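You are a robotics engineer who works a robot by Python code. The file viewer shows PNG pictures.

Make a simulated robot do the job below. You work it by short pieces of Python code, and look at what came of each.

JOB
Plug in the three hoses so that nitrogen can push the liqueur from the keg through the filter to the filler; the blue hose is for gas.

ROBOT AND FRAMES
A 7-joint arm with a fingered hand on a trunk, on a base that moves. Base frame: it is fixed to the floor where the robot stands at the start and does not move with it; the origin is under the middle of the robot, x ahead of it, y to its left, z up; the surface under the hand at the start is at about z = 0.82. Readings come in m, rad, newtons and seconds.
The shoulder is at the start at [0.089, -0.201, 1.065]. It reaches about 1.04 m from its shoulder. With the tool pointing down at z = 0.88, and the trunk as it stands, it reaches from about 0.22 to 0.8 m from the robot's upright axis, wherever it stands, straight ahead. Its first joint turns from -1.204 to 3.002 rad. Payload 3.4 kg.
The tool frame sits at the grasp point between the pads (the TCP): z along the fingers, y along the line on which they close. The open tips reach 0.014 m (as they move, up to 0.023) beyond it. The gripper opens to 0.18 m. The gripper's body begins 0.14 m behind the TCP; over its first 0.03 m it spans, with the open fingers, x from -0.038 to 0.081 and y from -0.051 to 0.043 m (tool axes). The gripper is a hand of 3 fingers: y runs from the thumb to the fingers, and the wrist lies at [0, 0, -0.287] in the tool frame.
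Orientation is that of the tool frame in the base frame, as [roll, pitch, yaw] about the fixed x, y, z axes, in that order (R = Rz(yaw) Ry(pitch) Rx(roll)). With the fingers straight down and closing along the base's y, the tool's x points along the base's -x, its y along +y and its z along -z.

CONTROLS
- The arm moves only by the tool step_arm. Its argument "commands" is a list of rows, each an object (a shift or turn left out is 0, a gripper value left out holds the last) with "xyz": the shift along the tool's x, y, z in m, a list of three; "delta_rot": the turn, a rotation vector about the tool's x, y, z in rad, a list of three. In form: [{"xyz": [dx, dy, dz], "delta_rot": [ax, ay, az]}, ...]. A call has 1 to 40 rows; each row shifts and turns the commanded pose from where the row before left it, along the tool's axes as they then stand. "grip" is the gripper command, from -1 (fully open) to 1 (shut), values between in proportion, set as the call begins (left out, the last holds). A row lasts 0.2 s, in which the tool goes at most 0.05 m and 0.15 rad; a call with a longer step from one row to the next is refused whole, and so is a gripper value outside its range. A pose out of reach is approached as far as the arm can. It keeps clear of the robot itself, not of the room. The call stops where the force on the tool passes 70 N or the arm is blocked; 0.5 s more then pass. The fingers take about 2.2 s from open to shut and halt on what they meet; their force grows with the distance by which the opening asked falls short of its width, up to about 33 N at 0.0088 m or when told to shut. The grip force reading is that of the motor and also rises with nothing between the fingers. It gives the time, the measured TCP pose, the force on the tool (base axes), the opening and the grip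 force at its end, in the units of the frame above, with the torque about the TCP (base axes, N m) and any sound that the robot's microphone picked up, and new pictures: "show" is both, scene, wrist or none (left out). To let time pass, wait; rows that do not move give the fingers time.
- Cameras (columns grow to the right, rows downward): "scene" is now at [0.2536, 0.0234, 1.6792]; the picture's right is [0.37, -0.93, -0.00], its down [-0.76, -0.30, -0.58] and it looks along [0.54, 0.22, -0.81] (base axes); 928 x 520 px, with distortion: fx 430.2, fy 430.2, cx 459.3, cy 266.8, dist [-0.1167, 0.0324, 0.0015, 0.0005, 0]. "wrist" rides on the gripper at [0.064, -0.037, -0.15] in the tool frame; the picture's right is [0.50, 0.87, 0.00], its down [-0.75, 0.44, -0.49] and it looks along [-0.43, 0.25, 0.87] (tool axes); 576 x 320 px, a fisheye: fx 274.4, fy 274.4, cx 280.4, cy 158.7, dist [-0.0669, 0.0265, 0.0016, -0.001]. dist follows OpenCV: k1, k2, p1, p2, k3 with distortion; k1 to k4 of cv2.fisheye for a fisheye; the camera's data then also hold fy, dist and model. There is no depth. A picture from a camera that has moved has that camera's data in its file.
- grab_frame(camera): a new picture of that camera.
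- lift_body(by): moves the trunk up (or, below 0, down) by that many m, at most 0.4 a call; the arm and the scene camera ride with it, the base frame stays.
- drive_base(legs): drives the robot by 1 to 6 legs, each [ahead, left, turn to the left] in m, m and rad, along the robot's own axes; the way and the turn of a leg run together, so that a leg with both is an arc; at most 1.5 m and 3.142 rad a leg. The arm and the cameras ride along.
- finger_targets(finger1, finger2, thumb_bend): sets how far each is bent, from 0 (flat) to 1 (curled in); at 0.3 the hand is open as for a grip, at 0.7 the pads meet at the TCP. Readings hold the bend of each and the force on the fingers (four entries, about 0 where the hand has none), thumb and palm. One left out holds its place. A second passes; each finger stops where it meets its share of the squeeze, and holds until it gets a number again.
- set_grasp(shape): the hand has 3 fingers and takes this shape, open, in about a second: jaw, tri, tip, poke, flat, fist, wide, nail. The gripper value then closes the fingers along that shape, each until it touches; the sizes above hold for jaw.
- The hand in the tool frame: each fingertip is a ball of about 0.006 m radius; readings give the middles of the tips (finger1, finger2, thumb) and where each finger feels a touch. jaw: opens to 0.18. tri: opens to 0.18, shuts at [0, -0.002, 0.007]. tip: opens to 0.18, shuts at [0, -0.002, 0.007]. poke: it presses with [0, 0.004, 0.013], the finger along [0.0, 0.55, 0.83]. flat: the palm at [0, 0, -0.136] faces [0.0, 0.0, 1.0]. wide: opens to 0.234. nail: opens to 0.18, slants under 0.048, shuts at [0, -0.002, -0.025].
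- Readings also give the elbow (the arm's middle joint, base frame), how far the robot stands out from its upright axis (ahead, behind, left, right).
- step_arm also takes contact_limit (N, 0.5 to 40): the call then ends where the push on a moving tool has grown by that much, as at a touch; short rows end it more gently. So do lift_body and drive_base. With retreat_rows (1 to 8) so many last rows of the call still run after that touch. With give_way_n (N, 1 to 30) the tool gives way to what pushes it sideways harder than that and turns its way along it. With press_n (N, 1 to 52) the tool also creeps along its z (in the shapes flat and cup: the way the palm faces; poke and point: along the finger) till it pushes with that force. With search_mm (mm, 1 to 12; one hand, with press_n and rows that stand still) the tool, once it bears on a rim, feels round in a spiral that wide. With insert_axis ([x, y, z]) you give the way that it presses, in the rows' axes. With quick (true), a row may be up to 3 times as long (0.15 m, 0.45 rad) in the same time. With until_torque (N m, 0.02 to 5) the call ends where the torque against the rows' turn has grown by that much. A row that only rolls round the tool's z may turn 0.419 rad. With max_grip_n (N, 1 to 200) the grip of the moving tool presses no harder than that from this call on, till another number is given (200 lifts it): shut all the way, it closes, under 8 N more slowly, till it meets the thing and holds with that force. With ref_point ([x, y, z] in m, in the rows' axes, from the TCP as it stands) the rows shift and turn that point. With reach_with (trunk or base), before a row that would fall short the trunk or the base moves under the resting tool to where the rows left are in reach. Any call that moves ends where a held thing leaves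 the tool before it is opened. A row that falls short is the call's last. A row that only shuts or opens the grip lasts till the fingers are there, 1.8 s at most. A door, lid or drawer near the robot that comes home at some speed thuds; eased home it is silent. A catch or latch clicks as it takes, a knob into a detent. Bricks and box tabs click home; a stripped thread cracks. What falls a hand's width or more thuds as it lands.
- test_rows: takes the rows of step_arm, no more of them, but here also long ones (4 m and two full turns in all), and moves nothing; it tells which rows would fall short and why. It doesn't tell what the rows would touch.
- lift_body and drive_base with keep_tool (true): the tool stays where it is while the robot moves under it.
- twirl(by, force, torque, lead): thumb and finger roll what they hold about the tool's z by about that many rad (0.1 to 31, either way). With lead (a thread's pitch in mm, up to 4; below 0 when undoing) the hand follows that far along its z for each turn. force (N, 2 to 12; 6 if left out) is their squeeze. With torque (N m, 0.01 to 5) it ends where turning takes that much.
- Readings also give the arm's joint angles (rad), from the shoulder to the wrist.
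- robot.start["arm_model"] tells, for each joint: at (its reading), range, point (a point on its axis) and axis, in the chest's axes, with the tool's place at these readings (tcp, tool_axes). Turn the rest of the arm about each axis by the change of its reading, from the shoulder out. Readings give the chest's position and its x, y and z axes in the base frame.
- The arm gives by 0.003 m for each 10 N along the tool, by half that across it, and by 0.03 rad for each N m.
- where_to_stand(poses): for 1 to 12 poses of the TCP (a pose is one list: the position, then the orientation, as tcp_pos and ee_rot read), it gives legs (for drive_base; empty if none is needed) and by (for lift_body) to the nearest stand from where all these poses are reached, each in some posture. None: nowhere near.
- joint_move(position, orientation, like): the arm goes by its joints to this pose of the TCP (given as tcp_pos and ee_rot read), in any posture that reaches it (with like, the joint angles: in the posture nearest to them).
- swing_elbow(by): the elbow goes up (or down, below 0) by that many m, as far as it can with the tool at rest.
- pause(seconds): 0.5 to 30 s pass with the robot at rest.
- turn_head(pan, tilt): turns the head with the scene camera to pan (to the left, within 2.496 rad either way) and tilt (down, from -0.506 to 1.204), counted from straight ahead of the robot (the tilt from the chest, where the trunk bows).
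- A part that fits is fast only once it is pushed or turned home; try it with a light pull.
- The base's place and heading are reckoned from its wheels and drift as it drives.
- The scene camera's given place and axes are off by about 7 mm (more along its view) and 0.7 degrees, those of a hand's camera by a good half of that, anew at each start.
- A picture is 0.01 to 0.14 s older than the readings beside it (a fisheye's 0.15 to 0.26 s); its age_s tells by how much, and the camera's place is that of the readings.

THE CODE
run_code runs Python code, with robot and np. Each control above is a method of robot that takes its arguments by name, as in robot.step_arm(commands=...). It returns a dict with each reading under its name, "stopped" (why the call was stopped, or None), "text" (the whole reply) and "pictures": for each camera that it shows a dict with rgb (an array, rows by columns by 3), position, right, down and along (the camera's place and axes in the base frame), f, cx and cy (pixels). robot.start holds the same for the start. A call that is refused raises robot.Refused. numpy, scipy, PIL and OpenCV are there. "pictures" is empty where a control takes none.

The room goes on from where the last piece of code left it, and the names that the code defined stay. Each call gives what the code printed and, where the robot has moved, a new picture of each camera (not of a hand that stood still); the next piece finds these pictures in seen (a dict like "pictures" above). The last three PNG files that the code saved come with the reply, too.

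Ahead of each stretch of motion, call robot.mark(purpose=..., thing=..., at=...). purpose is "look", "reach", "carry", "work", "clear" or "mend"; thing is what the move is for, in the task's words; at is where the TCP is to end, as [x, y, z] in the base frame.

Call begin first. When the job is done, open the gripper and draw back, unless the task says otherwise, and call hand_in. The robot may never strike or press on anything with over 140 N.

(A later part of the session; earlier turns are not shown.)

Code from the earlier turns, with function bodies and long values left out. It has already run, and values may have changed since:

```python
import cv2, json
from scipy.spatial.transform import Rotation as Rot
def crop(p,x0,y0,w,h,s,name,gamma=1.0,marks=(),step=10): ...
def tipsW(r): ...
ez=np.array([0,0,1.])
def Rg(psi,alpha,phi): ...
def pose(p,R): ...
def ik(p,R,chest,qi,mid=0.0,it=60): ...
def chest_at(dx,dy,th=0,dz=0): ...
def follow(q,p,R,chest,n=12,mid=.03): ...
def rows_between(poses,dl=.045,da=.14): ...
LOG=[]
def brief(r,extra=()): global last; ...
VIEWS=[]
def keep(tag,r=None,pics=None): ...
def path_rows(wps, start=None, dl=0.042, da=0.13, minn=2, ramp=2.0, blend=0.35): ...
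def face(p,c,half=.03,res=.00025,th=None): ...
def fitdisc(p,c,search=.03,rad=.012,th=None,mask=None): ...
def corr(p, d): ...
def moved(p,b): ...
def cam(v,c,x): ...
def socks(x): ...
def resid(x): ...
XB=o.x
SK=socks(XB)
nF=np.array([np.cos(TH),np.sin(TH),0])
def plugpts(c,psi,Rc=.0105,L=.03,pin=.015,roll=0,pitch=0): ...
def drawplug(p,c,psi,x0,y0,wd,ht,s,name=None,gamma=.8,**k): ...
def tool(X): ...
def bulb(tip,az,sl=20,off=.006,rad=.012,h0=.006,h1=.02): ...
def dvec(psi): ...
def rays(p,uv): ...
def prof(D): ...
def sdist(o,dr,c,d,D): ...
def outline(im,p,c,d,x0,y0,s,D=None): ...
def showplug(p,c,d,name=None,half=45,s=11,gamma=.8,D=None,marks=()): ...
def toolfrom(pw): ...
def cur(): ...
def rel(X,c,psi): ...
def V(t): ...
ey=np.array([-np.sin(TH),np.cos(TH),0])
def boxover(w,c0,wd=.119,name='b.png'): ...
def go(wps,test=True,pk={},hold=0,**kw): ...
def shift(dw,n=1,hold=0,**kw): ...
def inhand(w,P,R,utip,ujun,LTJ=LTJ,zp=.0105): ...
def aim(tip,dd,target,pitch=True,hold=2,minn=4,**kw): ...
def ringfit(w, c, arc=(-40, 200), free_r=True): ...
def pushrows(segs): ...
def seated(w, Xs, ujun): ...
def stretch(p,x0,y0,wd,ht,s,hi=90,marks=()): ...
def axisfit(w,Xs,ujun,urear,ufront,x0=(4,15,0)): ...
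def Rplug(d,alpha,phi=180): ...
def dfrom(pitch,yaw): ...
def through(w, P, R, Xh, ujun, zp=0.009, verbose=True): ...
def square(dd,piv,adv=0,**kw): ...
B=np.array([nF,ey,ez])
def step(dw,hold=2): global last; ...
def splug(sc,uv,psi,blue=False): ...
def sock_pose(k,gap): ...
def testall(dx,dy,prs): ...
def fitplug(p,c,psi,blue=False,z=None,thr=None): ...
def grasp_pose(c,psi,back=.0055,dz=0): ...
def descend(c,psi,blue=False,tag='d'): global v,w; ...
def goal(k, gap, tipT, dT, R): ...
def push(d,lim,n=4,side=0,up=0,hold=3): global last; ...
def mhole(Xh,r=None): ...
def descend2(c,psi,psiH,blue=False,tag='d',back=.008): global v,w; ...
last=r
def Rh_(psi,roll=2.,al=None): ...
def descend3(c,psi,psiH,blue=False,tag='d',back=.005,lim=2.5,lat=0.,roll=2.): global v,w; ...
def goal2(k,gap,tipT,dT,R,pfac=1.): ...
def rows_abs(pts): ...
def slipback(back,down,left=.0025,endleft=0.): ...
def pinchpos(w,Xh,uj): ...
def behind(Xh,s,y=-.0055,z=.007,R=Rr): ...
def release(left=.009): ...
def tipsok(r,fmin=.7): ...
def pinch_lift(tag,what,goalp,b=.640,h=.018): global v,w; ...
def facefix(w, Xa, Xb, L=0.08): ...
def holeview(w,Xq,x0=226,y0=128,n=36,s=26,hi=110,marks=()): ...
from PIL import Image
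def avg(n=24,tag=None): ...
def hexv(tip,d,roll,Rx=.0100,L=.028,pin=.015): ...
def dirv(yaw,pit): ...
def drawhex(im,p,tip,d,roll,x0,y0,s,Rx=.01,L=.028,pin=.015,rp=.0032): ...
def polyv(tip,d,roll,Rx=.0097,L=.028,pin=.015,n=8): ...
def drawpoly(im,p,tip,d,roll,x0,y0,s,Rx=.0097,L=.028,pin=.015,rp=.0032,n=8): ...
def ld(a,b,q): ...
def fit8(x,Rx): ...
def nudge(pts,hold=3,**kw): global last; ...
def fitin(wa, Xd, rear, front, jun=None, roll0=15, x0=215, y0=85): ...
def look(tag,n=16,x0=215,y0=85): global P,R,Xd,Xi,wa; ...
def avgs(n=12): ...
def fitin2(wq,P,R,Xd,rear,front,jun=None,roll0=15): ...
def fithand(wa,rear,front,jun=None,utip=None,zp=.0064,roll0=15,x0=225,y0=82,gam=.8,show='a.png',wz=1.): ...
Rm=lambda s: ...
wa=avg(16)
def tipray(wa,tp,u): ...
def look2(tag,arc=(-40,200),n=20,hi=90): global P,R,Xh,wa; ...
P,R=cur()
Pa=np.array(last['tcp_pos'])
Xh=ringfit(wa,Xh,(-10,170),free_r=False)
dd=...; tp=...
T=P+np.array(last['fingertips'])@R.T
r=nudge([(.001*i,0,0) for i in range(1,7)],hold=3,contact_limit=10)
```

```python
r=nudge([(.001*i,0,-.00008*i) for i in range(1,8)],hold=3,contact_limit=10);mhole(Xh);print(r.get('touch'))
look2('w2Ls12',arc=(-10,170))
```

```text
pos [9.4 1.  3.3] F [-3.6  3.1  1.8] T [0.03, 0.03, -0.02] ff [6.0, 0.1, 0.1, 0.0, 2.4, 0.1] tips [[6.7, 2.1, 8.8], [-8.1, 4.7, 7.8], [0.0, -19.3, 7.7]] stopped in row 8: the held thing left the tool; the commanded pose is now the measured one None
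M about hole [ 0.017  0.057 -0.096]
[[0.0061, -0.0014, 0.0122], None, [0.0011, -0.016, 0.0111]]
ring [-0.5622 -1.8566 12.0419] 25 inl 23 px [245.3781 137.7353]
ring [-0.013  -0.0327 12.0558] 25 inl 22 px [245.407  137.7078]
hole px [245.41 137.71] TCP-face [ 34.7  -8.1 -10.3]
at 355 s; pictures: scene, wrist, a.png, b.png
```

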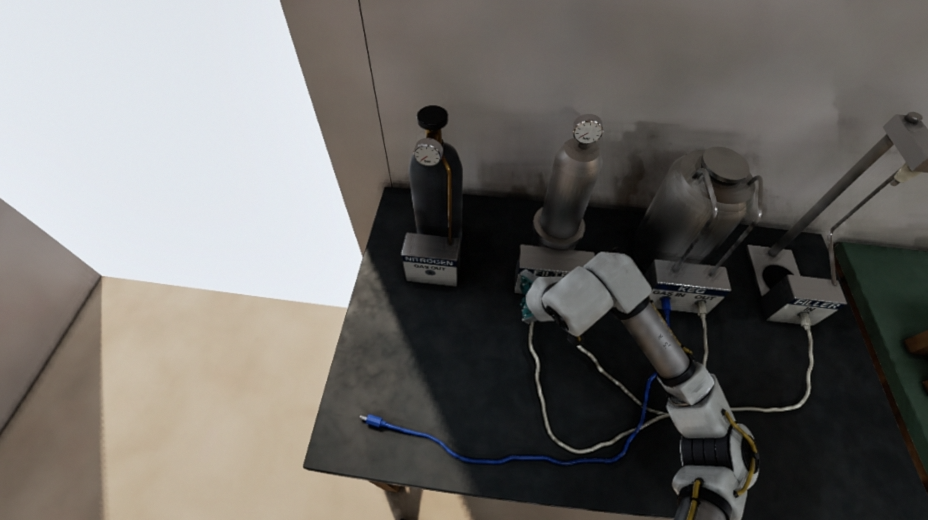

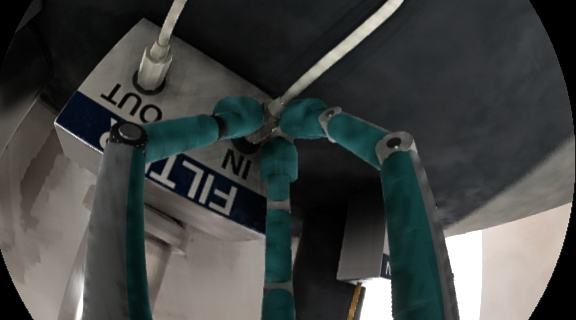

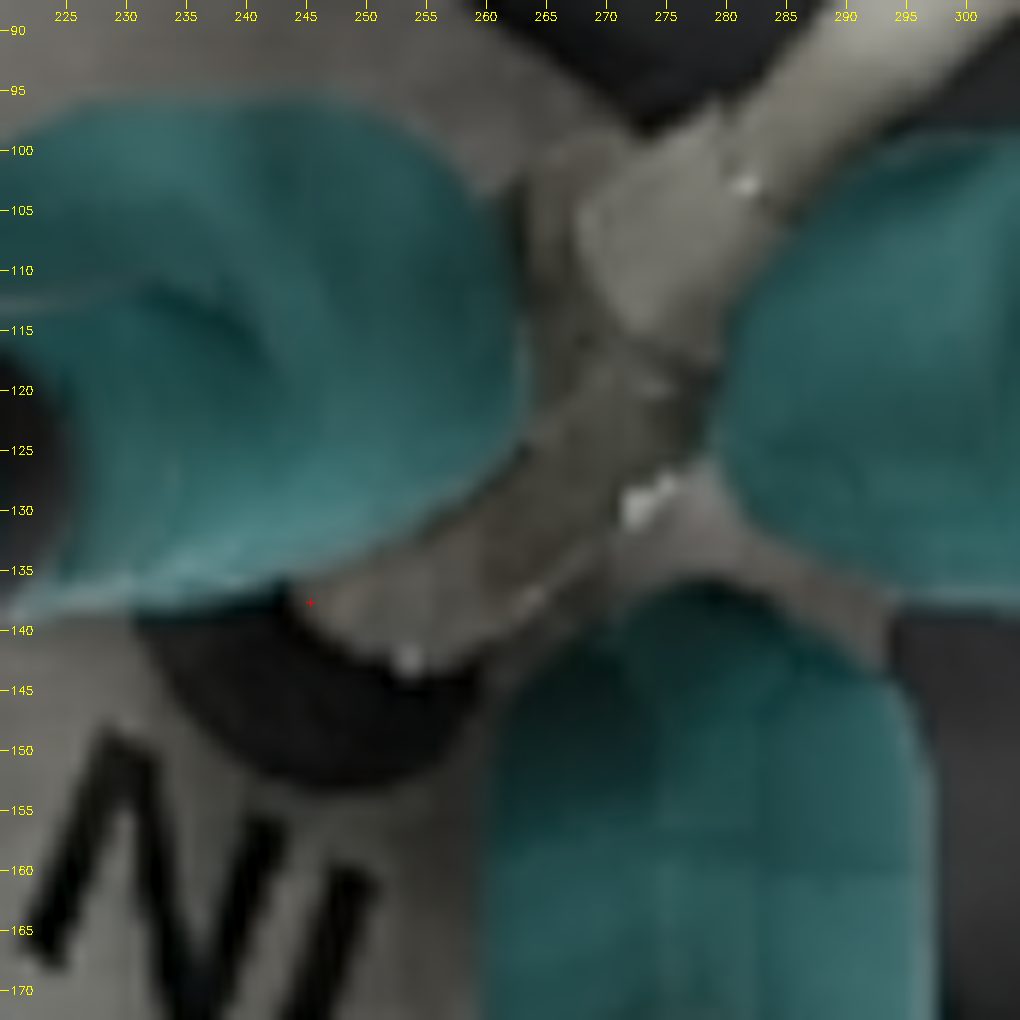

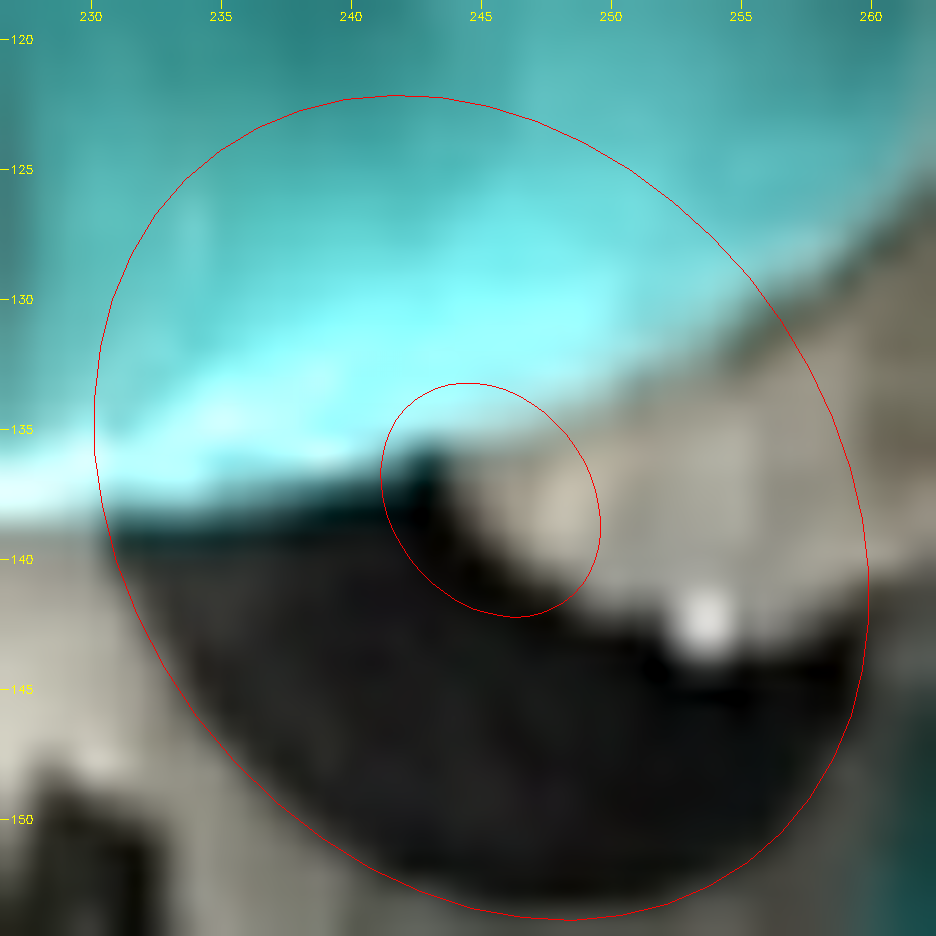

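```python
a,b=V('w2Rs8')['r']['t'],V('w2Rpull')['r']['t']
for q in LOG:
    if a<=q['t']<=b:
        tg=[x['tag'] for x in VIEWS if x['r']['t']==q['t']]
        print(q['t'],(B@(np.array(q['tcp_pos'])-SK['Kout'])*1e3).round(1),q['ee_rot'],'F',(B@np.array(q.get('mean force',q['force']))).round(1),q['bend'],q['finger forces'],(np.array(q['fingertips'])*1e3).round(0).tolist(),(q['stopped'] or '')[:16],q.get('heard'),tg)
ims=[]
for t in ['w2Rs9','w2Rs10','w2Rs11','w2Rs12','w2Rs13','w2Rs14','ins4','ins5']:
    ww=cam(V(t),'wrist',XB)
    im=crop(ww,215,85,90,90,5,None,.6);cv2.putText(im,t,(5,430),0,.6,(255,0,0),2);ims.append(im)
Image.fromarray(np.vstack([np.hstack(ims[i:i+4]) for i in range(0,len(ims),4)])).save('b.png')
tp,dd,m=fitin(wa,Xh,{5:(263.5,102),4:(269,99)},{7:(246.5,141),0:(256.5,144),6:(242.5,134.5)},(283,99.5),roll0=40,x0=215,y0=82)
T=P+np.array(last['fingertips'])@R.T
print('tips rel. rear face (along,left,up)',((T-(tp-dd*.043))@B.T*1e3).round(1))
```

```text
130.3 [-19.3   8.9   8.5] [3.136, 0.536, 3.078] F [-11.1  -3.   -1.2] [0.67, 0.71, 0.64] [9.4, 10.0, 0.0, 0.0, 21.9, 0.0] [[13.0, 1.0, 10.0], [-1.0, 3.0, 7.0], [0.0, -21.0, 8.0]]  None ['w2Rs8']
131.9 [-20.1   4.   13. ] [-3.128, 0.558, 3.101] F [-13.6  -6.7   4.3] [0.69, 0.7, 0.68] [3.7, 21.9, 0.0, 0.0, 16.2, 0.0] [[5.0, 8.0, 8.0], [-5.0, 4.0, 7.0], [-1.0, -13.0, 9.0]] stopped in row 3 None ['w2Rs9']
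133.3 [-19.9   8.2  10.9] [3.136, 0.553, 3.094] F [-13.6  -0.2   1.5] [0.69, 0.67, 0.57] [0.0, 13.2, 0.0, 0.1, 0.0, 0.0] [[5.0, 7.0, 8.0], [-4.0, 14.0, 8.0], [-0.0, -38.0, 8.0]]  None []
135.7 [-29.3   8.    6.4] [3.141, 0.565, -3.117] F [0.4 2.  0.4] [0.7, 0.7, 0.57] [3.6, 0.0, 0.0, 0.0, 0.0, 0.0] [[7.0, 3.0, 8.0], [-6.0, 4.0, 7.0], [0.0, -37.0, 7.0]]  None ['w2Rs10']
136.7 [-33.3   7.2   4.8] [-3.14, 0.565, -3.117] F [-0.6  0.1  1.2] [0.69, 0.7, 0.57] [1.8, 0.2, 0.1, 0.1, 0.1, 0.0] [[6.0, 3.0, 9.0], [-6.0, 4.0, 7.0], [0.0, -37.0, 7.0]]  None []
138.1 [-34.6   4.9   4.9] [-3.137, 0.565, -3.117] F [-2.  -1.9  0.8] [0.7, 0.69, 0.66] [3.0, 5.3, 0.0, 0.1, 9.6, 0.1] [[6.0, 3.0, 6.0], [-6.0, 7.0, 8.0], [-1.0, -17.0, 8.0]]  None ['w2Rs11']
139.1 [-34.7   5.1   5.8] [-3.138, 0.563, -3.114] F [-2.7 -2.4  1.5] [0.69, 0.69, 0.68] [6.5, 15.0, 0.0, 0.1, 16.7, 0.1] [[6.0, 2.0, 11.0], [-6.0, 5.0, 9.0], [-0.0, -18.0, 11.0]]  None ['w2Rs12']
140.9 [-32.1   4.    7.7] [-3.133, 0.561, -3.115] F [-14.3  -4.7   0.8] [0.68, 0.69, 0.68] [10.3, 11.1, 0.0, 0.0, 18.8, 0.1] [[9.0, 3.0, 11.0], [-5.0, 7.0, 9.0], [-0.0, -16.0, 10.0]]  None ['w2Rs13']
142.1 [-28.4   3.1   6.6] [-3.136, 0.557, -3.109] F [-16.4   1.6  -0. ] [0.68, 0.69, 0.68] [12.1, 15.6, 0.1, 0.0, 19.3, 0.0] [[9.0, 2.0, 9.0], [-5.0, 7.0, 9.0], [-0.0, -15.0, 10.0]]  snap ['w2Rs14']
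143.9 [-30.4   0.7   5.4] [-3.131, 0.574, -3.109] F [ 4.1 -0.8 -2.2] [0.7, 0.67, 0.69] [1.1, 14.6, 0.0, 0.0, 18.4, 0.0] [[6.0, 6.0, 5.0], [-8.0, 11.0, 7.0], [-0.0, -13.0, 9.0]]  None ['w2Rpull']
depth,yaw,pitch,roll,dy,dz [ 7.   1.4  5.7 40.7  0.3 -0.3] cost 6.71 axis at x=0 [  0.  -10.5  14.8] behind centre 3.6
tips rel. rear face (along,left,up) [[-0.5 11.   3.2]
 [11.  15.4 11.8]
 [ 8.4 -9.3  6.7]]
at 355 s; pictures: b.png, a.png
```

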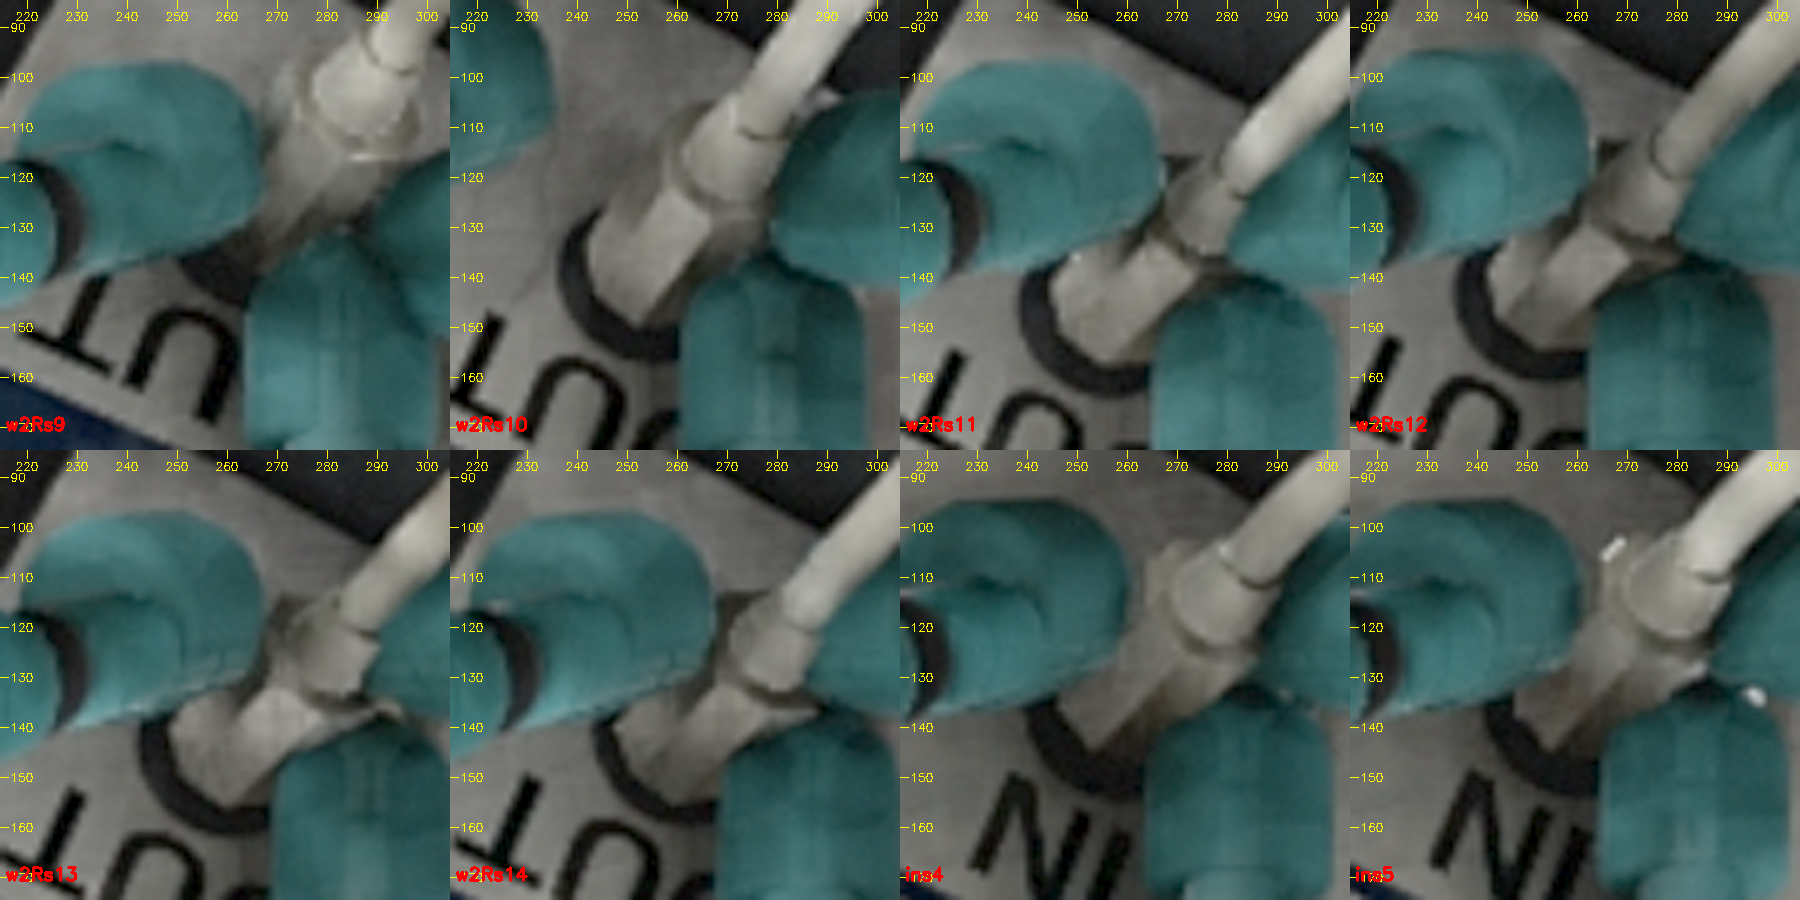

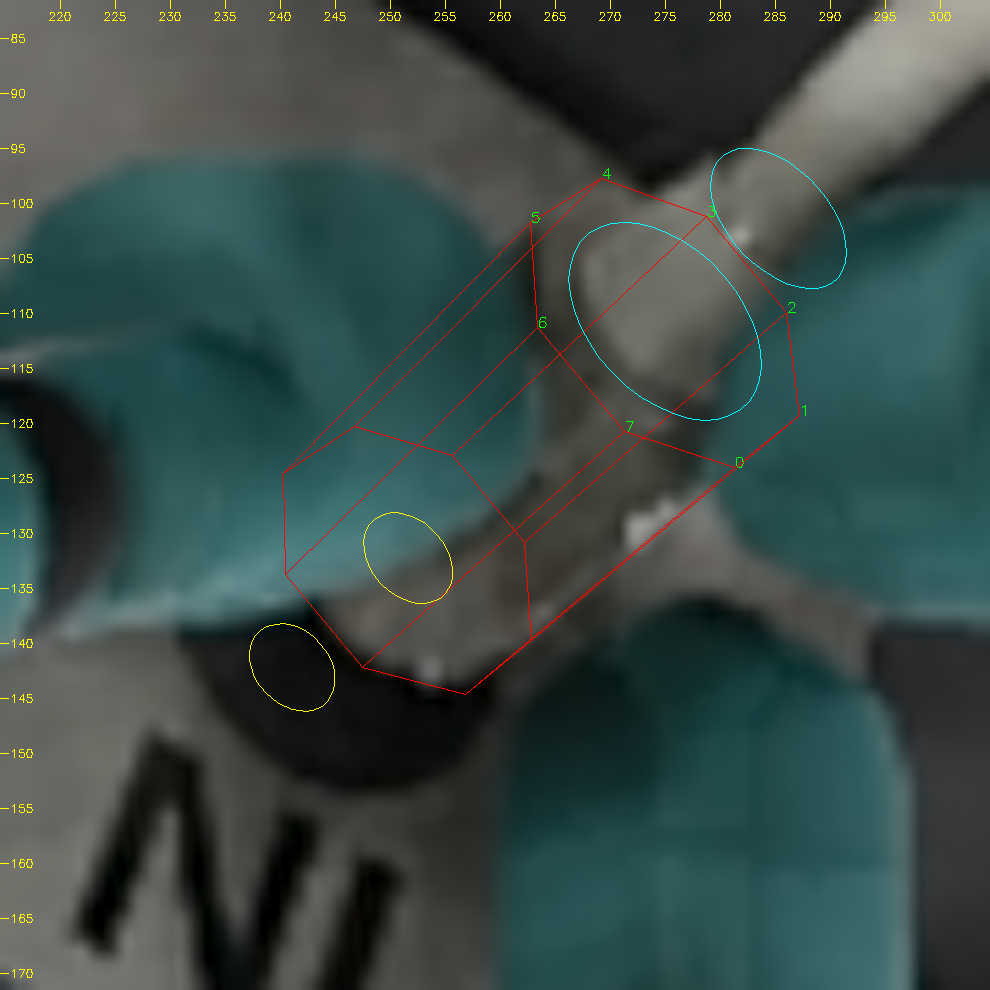

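```python
P,R=cur()
Rn=Rot.from_rotvec(ez*np.radians(-5)).as_matrix()@R
Pn=Xh+B.T@np.array([-.0335,0,-.0023])-Rn@np.array([0,-.0105,.0048]);print('move',B@(Pn-P)*1e3)
robot.mark(purpose="mend",thing="white hose plug in FILTER IN",at=[float(x) for x in Pn])
r=robot.finger_targets(finger1=.7,finger2=.7,thumb_bend=.595);brief(r)
wps=[(P+ey*.0035-nF*.001-ez*.001,R),(Pn+ey*.002,Rn),(Pn,Rn)]
r=go(wps,pk=dict(dl=.004,da=.04,ramp=1),hold=3)
if r and r['stopped'] and 'left the tool' in r['stopped']:
    r=go(wps[1:],pk=dict(dl=.004,da=.04,ramp=1),hold=3)
look2('w2Ls13',arc=(-30,190))
```

```text
move [-2.2195  1.916  -8.0316]
{'stopped': None, 't': 356.2, 'tcp_pos': [0.7764, 0.3935, 0.8825], 'ee_rot': [3.093, 0.542, -2.966], 'force': [1.8, 0.5, -0.8], 'torque': [0.02, -0.02, 0.0], 'finger_gap': 0.0214, 'gripper_force': 0.0, 'bend': [0.67, 0.7, 0.59], 'finger forces': [0.0, 0.0, 0.1, 0.1, 0.1, 0.1], 'fingertips': [[0.0132, 0.0017, 0.0072], [-0.0061, 0.0038, 0.0082], [-0.0001, -0.0318, 0.007]], 'joint angles': [1.415, 0.586, -0.812, 1.756, -2.176, 1.7, 2.232]}
  + mean force [-2.38, 1.92, 1.15]
{'stopped': None, 't': 358.8, 'tcp_pos': [0.7721, 0.3976, 0.8729], 'ee_rot': [3.092, 0.539, -3.049], 'force': [-0.3, 2.9, 0.6], 'torque': [-0.01, -0.01, 0.01], 'finger_gap': 0.0204, 'gripper_force': 1.6, 'bend': [0.7, 0.7, 0.59], 'finger forces': [0.1, 3.0, 0.0, 0.0, 0.0, 0.1], 'fingertips': [[0.006, 0.0037, 0.0083], [-0.005, 0.0033, 0.0065], [0.0004, -0.0303, 0.0076]], 'joint angles': [1.41, 0.565, -0.827, 1.777, -2.225, 1.733, 2.335]}
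  + mean force [0.48, 1.51, 0.61]
  + touch [None, [-0.0038, -0.0002, 0.0081], None]
  + joints allow a turn about the tool's z of [0.873, -5.585]
rows 6 err mm [-1.0698  0.2966 -0.0103] deg [-0.0557 -0.0012  0.0419]
ring [-1.8179  1.2598 12.1276] 35 inl 32 px [241.38   151.6207]
ring [-0.0043  0.0164 12.0864] 37 inl 32 px [241.3784 151.6426]
hole px [241.38 151.64] TCP-face [37.8 -9.3 -1.1]
at 359 s; pictures: scene, wrist, a.png, b.png
```

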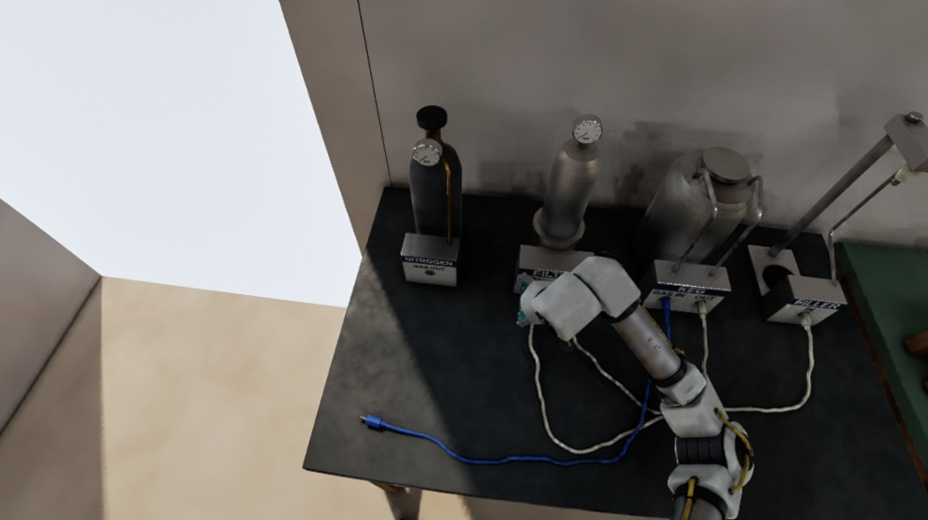

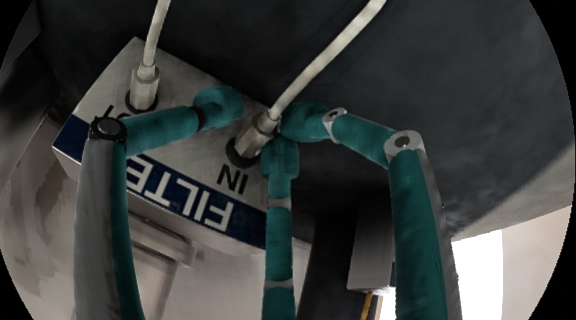

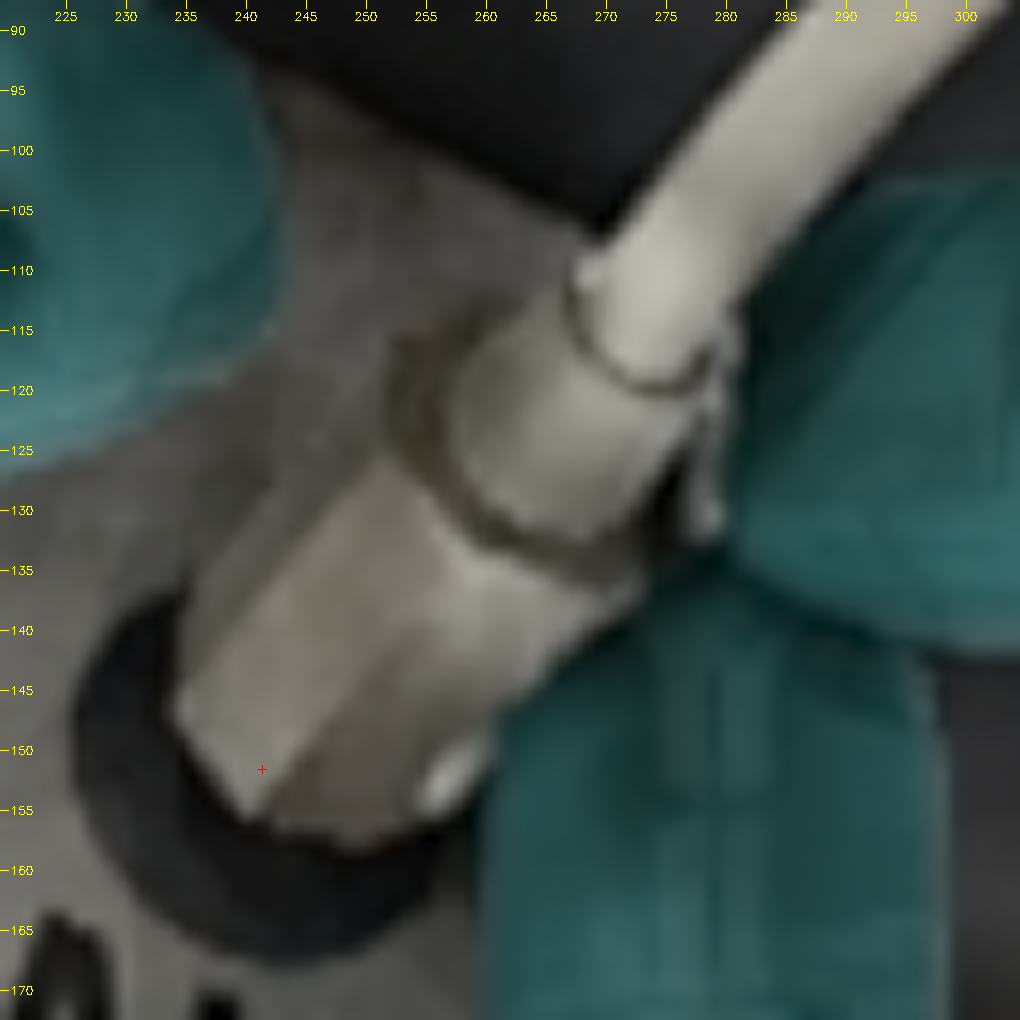

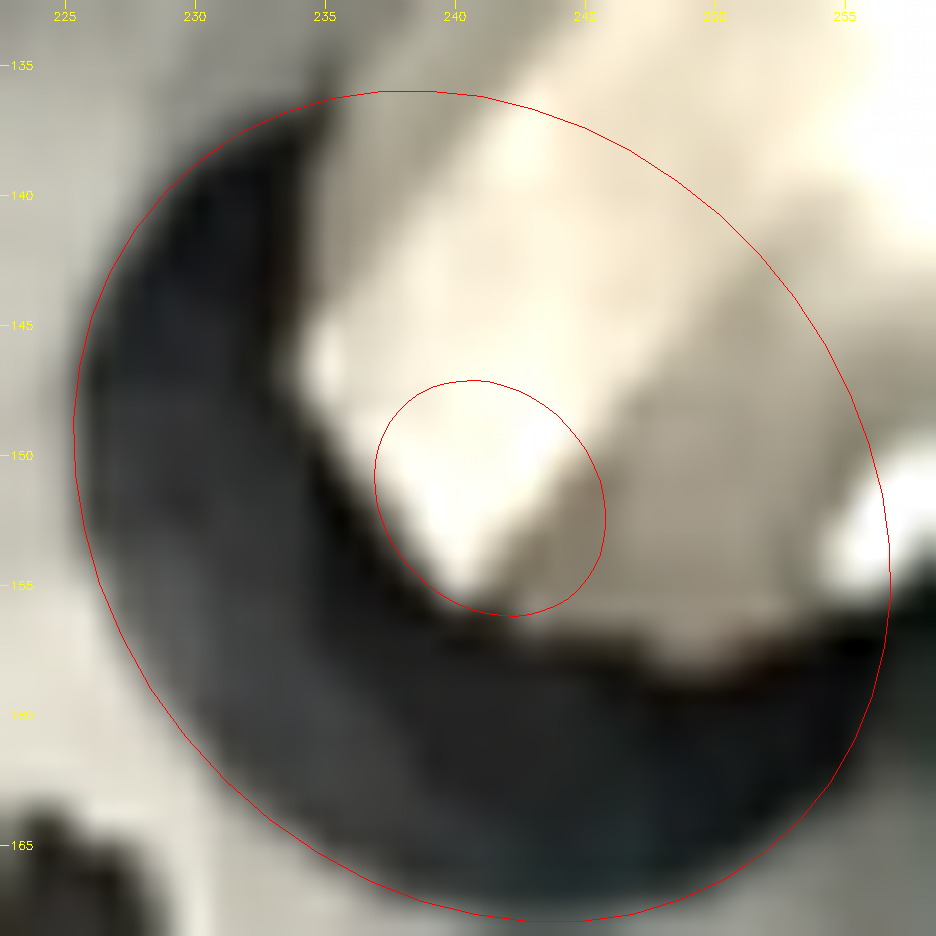

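```python
tp,dd,m=fitin(wa,Xh,{5:(252.5,116),6:(251.5,125),7:(258.5,134.5),0:(269,137.5)},{5:(234.7,137.5),6:(234,147),7:(240.3,156),0:(250,158.5)},(273.5,114),roll0=40,x0=215,y0=88)
T=P+np.array(last['fingertips'])@R.T
print('tips rel. rear face (along,left,up)',((T-(tp-dd*.043))@B.T*1e3).round(1))
print('rear face rel. hole',B@(tp-dd*.043-Xh)*1e3)
```

```text
depth,yaw,pitch,roll,dy,dz [ 6.8  2.5  3.8 34.   0.1 -0.2] cost 1.71 axis at x=0 [ -0.  -11.1   3.6] behind centre 12.8
tips rel. rear face (along,left,up) [[ -2.9  14.8  -6.4]
 [  5.6  14.9   0.8]
 [  4.7 -18.7  -4.4]]
rear face rel. hole [-36.123   -1.4906  -2.612 ]
at 359 s; pictures: a.png
```

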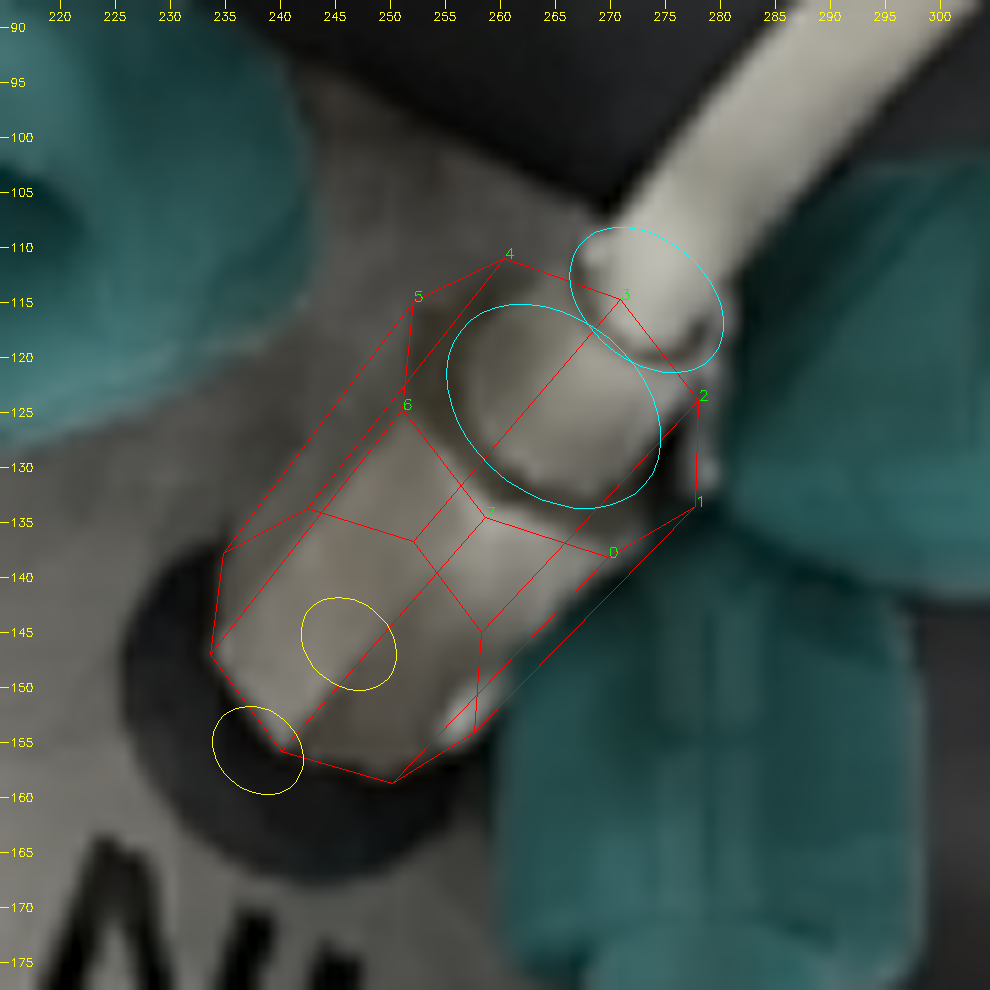

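```python
Pa=np.array(last['tcp_pos'])
robot.mark(purpose="work",thing="white hose plug into FILTER IN",at=[float(x) for x in Pa+nF*.012])
r=nudge([(.0012,0,.001)],hold=0)
r=robot.finger_targets(thumb_bend=.68);brief(r)
r=nudge([(.0003,-.001,.0008),(.0008,-.002,.0016),(.0015,-.0025,.0022)],hold=3,contact_limit=9);mhole(Xh);print(r.get('touch'))
look2('w2Ls14',arc=(-10,170))
```

```text
pos [1.1 0.1 2.1] F [-0.8  2.4  1.1] T [0.01, -0.02, -0.03] ff [0.0, 2.9, 0.1, 0.0, 0.0, 0.1] tips [[6.0, 3.7, 8.3], [-5.0, 3.3, 6.5], [0.4, -30.3, 7.6]] None None
{'stopped': None, 't': 360.4, 'tcp_pos': [0.773, 0.3927, 0.8748], 'ee_rot': [3.095, 0.536, -3.054], 'force': [-3.1, -4.1, 2.6], 'torque': [0.0, -0.02, 0.0], 'finger_gap': 0.0061, 'gripper_force': 15.2, 'bend': [0.7, 0.68, 0.68], 'finger forces': [0.4, 12.7, 0.1, 0.0, 18.2, 0.0], 'fingertips': [[0.006, 0.0045, 0.0067], [-0.0076, 0.008, 0.0084], [0.0, -0.0151, 0.0082]], 'joint angles': [1.414, 0.565, -0.827, 1.773, -2.225, 1.737, 2.334]}
  + mean force [-1.46, -0.89, 0.7]
  + touch [[0.0012, 0.0038, 0.01], [-0.0061, 0.0051, 0.0101], [-0.0001, -0.0117, 0.0099]]
pos [ 1.5 -4.5  3.5] F [-4.7 -1.7 -0.3] T [0.01, 0.0, 0.0] ff [0.5, 13.6, 0.1, 0.0, 17.6, 0.0] tips [[5.9, 4.4, 7.4], [-7.6, 8.0, 8.4], [0.0, -15.1, 8.2]] None None
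M about hole [ 0.016 -0.034  0.079]
[[0.0005, 0.0038, 0.0092], [-0.0058, 0.0049, 0.0096], [-0.001, -0.0111, 0.0106]]
ring [ 0.2219  0.2079 12.0751] 29 inl 24 px [247.662  151.0089]
ring [ 0.0733 -0.026  12.0397] 30 inl 27 px [247.5823 150.9317]
hole px [247.58 150.93] TCP-face [36.3 -5.7 -3.1]
at 362 s; pictures: scene, wrist, a.png, b.png
```

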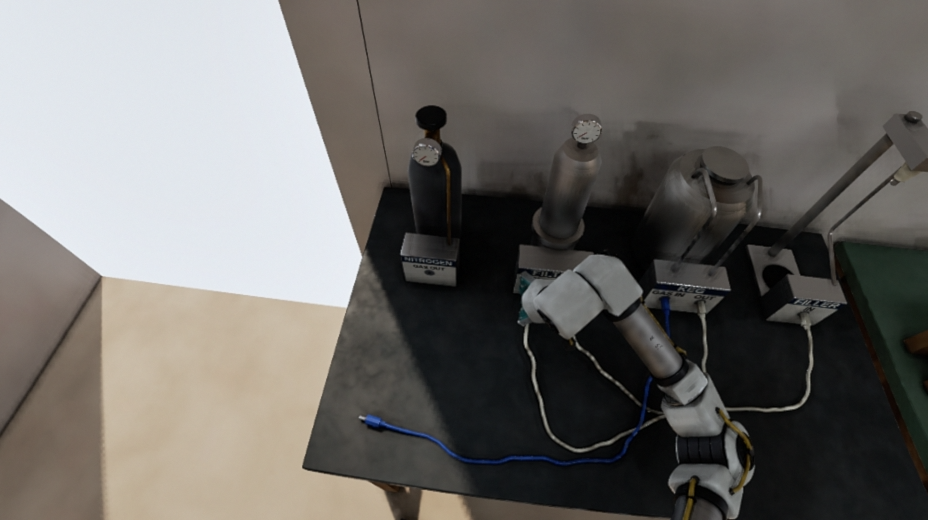

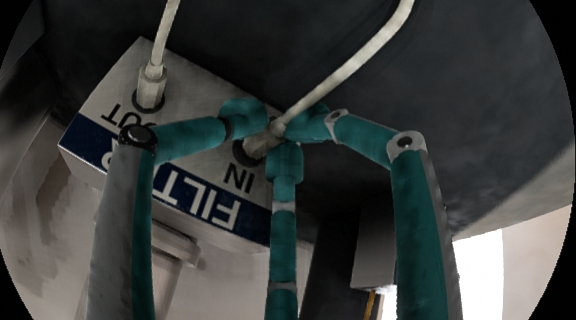

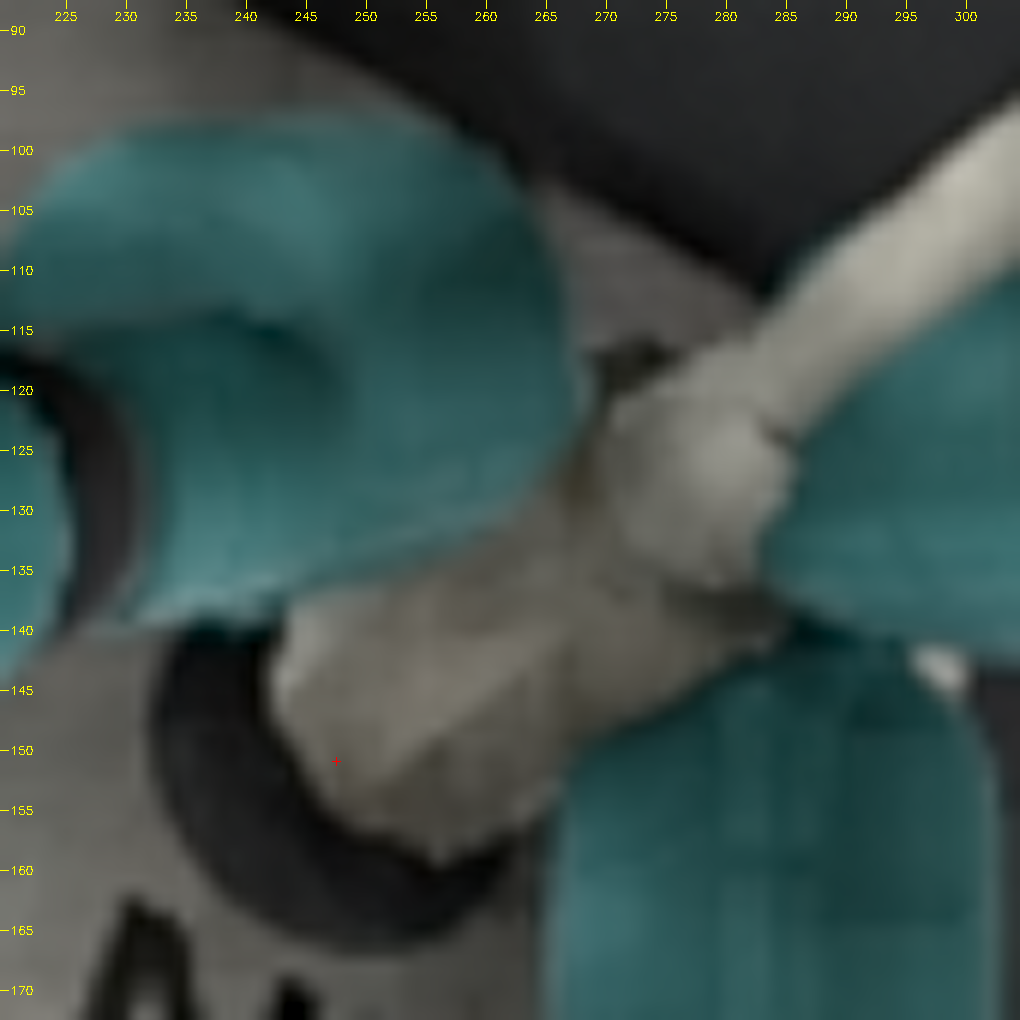

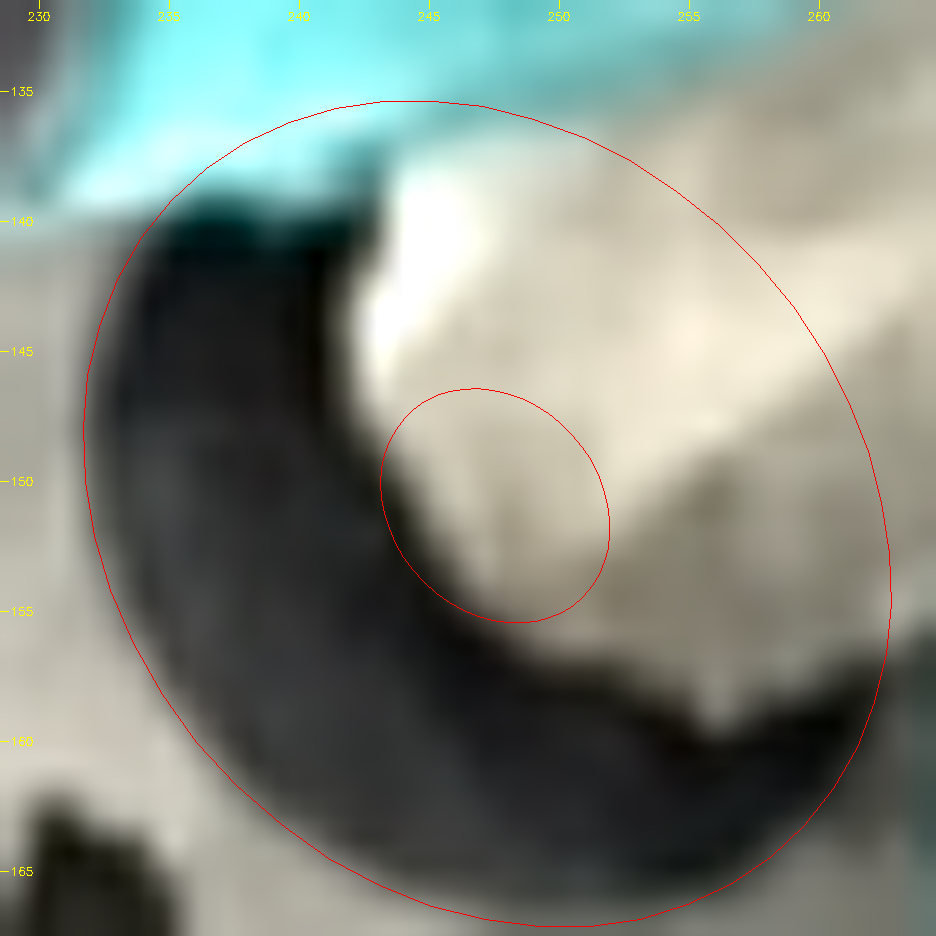

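```python
r=nudge([(.0006,-.001,0),(.0014,-.0019,0),(.0025,-.0022,0),(.0037,-.0022,0),(.005,-.0022,0),(.0062,-.0022,0),(.0074,-.0022,0)],hold=3,contact_limit=12);mhole(Xh);print(r.get('touch'))
look2('w2Ls15',arc=(-10,170))
```

```text
pos [ 4.9 -4.9  3.8] F [-10.2   0.4   1. ] T [0.03, 0.12, 0.06] ff [5.9, 13.1, 0.0, 0.0, 15.4, 0.1] tips [[7.9, 3.3, 7.8], [-5.7, 8.4, 6.9], [0.9, -15.1, 7.0]] None None
M about hole [0.035 0.104 0.088]
[[0.0041, 0.0038, 0.0102], [-0.0056, 0.0044, 0.0113], [0.0006, -0.012, 0.0085]]
ring [ 0.1893  0.3671 12.4513] 30 inl 22 px [252.5324 148.274 ]
ring [-0.0913  0.21   12.2364] 30 inl 21 px [252.5616 148.578 ]
hole px [252.56 148.58] TCP-face [32.6 -3.8 -4.4]
at 364 s; pictures: scene, wrist, a.png, b.png
```

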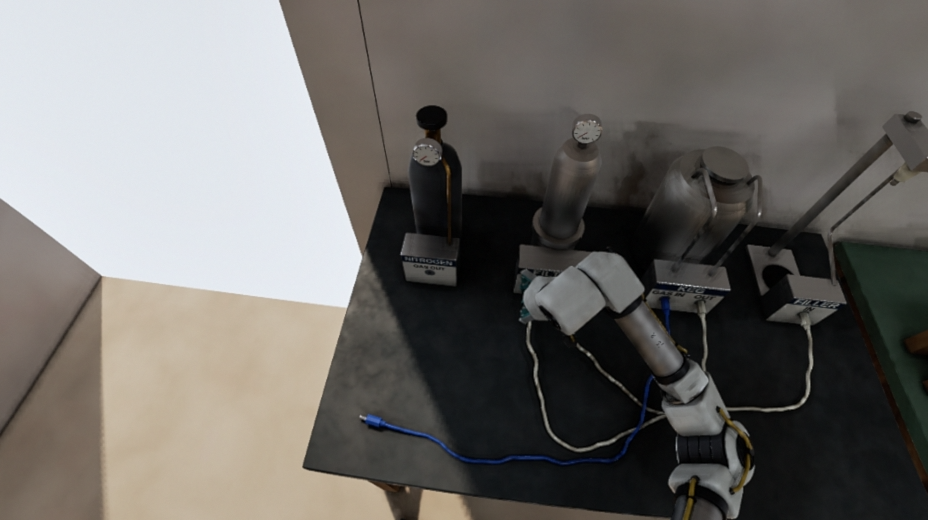

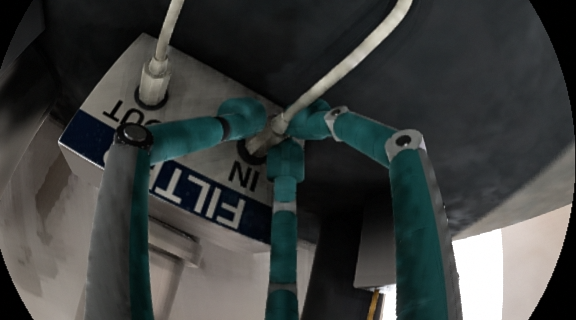

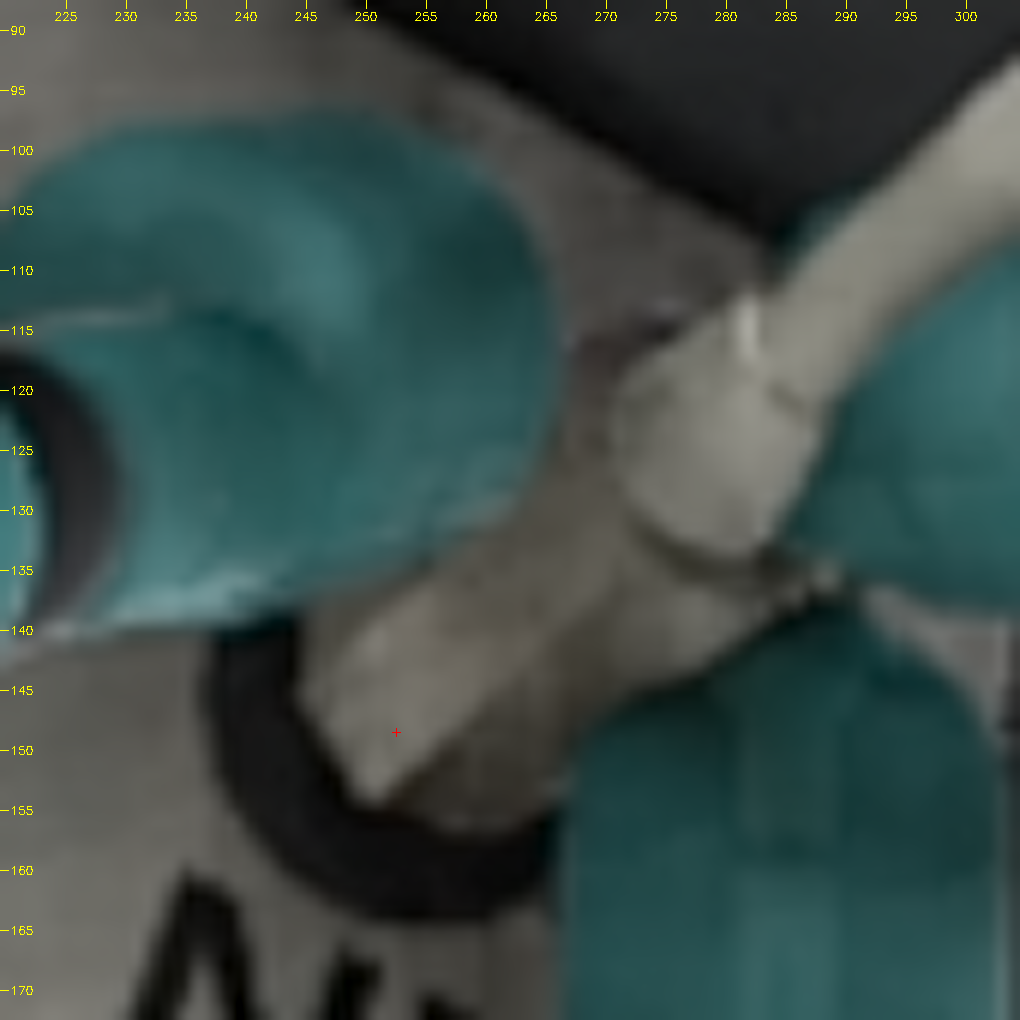

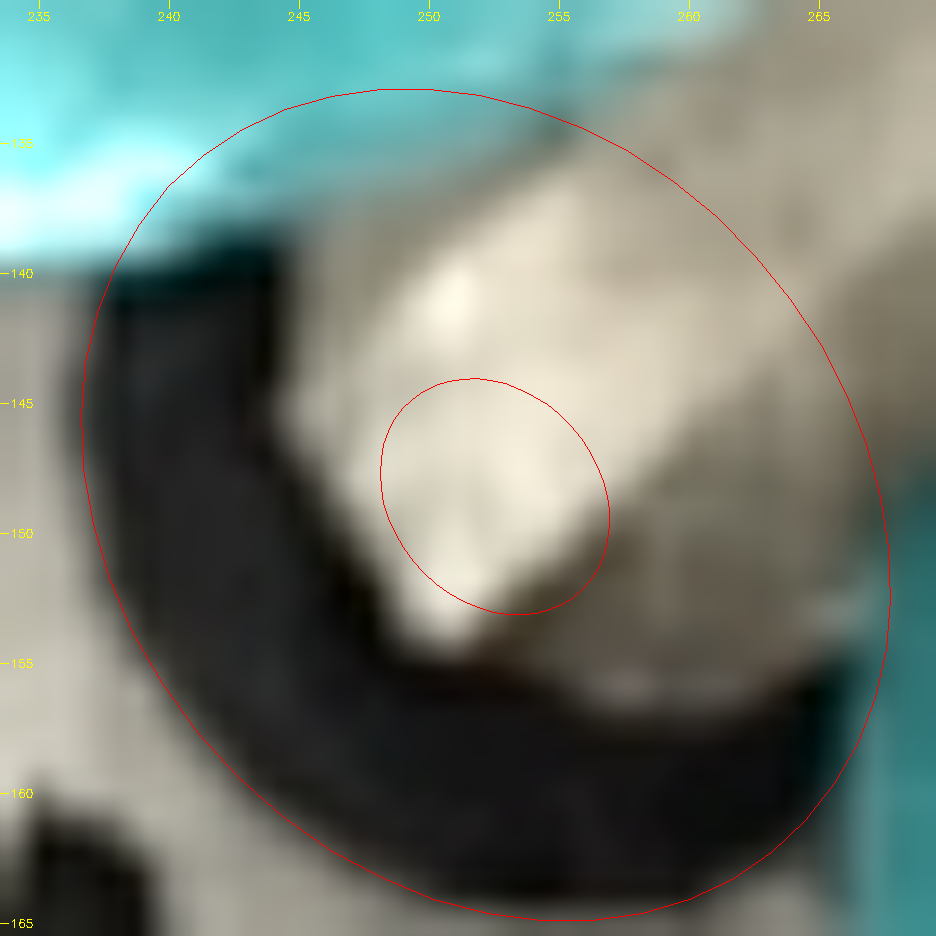

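```python
tp,dd,m=fitin(wa,Xh,{4:(274,113.5)},{6:(244.3,145.5),7:(250,154.7),0:(260,157)},(286,116.5),roll0=35,x0=215,y0=88)
r=nudge([(.0008,-.0006,.0007),(.0018,-.0012,.0014),(.003,-.0014,.0017),(.0042,-.0014,.0017),(.0054,-.0014,.0017),(.0066,-.0014,.0017)],hold=3,contact_limit=10);mhole(Xh);print(r.get('touch'))
look2('w2Ls16',arc=(-10,170))
```

```text
depth,yaw,pitch,roll,dy,dz [ 8.6  0.7 -0.6 31.6  0.1 -0.1] cost 1.85 axis at x=0 [ 0.  -4.5  4.8] behind centre 9.4
pos [ 9.5 -5.8  5.2] F [-14.7   1.1   0.2] T [0.01, 0.17, 0.06] ff [8.1, 15.4, 0.0, 0.0, 16.7, 0.1] tips [[7.9, 3.3, 7.8], [-5.3, 8.2, 8.7], [0.8, -13.5, 7.1]] None snap
M about hole [0.009 0.097 0.074]
[[0.004, 0.0031, 0.0103], [-0.0053, 0.0045, 0.0112], [0.0005, -0.0113, 0.0078]]
ring [ 0.0151  0.6955 11.3149] 24 inl 16 px [256.2294 145.1157]
ring [-0.2249 -0.4208 11.7378] 25 inl 19 px [256.6788 144.7715]
hole px [256.68 144.77] TCP-face [26.5 -3.7 -4.9]
at 366 s; pictures: scene, wrist, a.png, b.png
```

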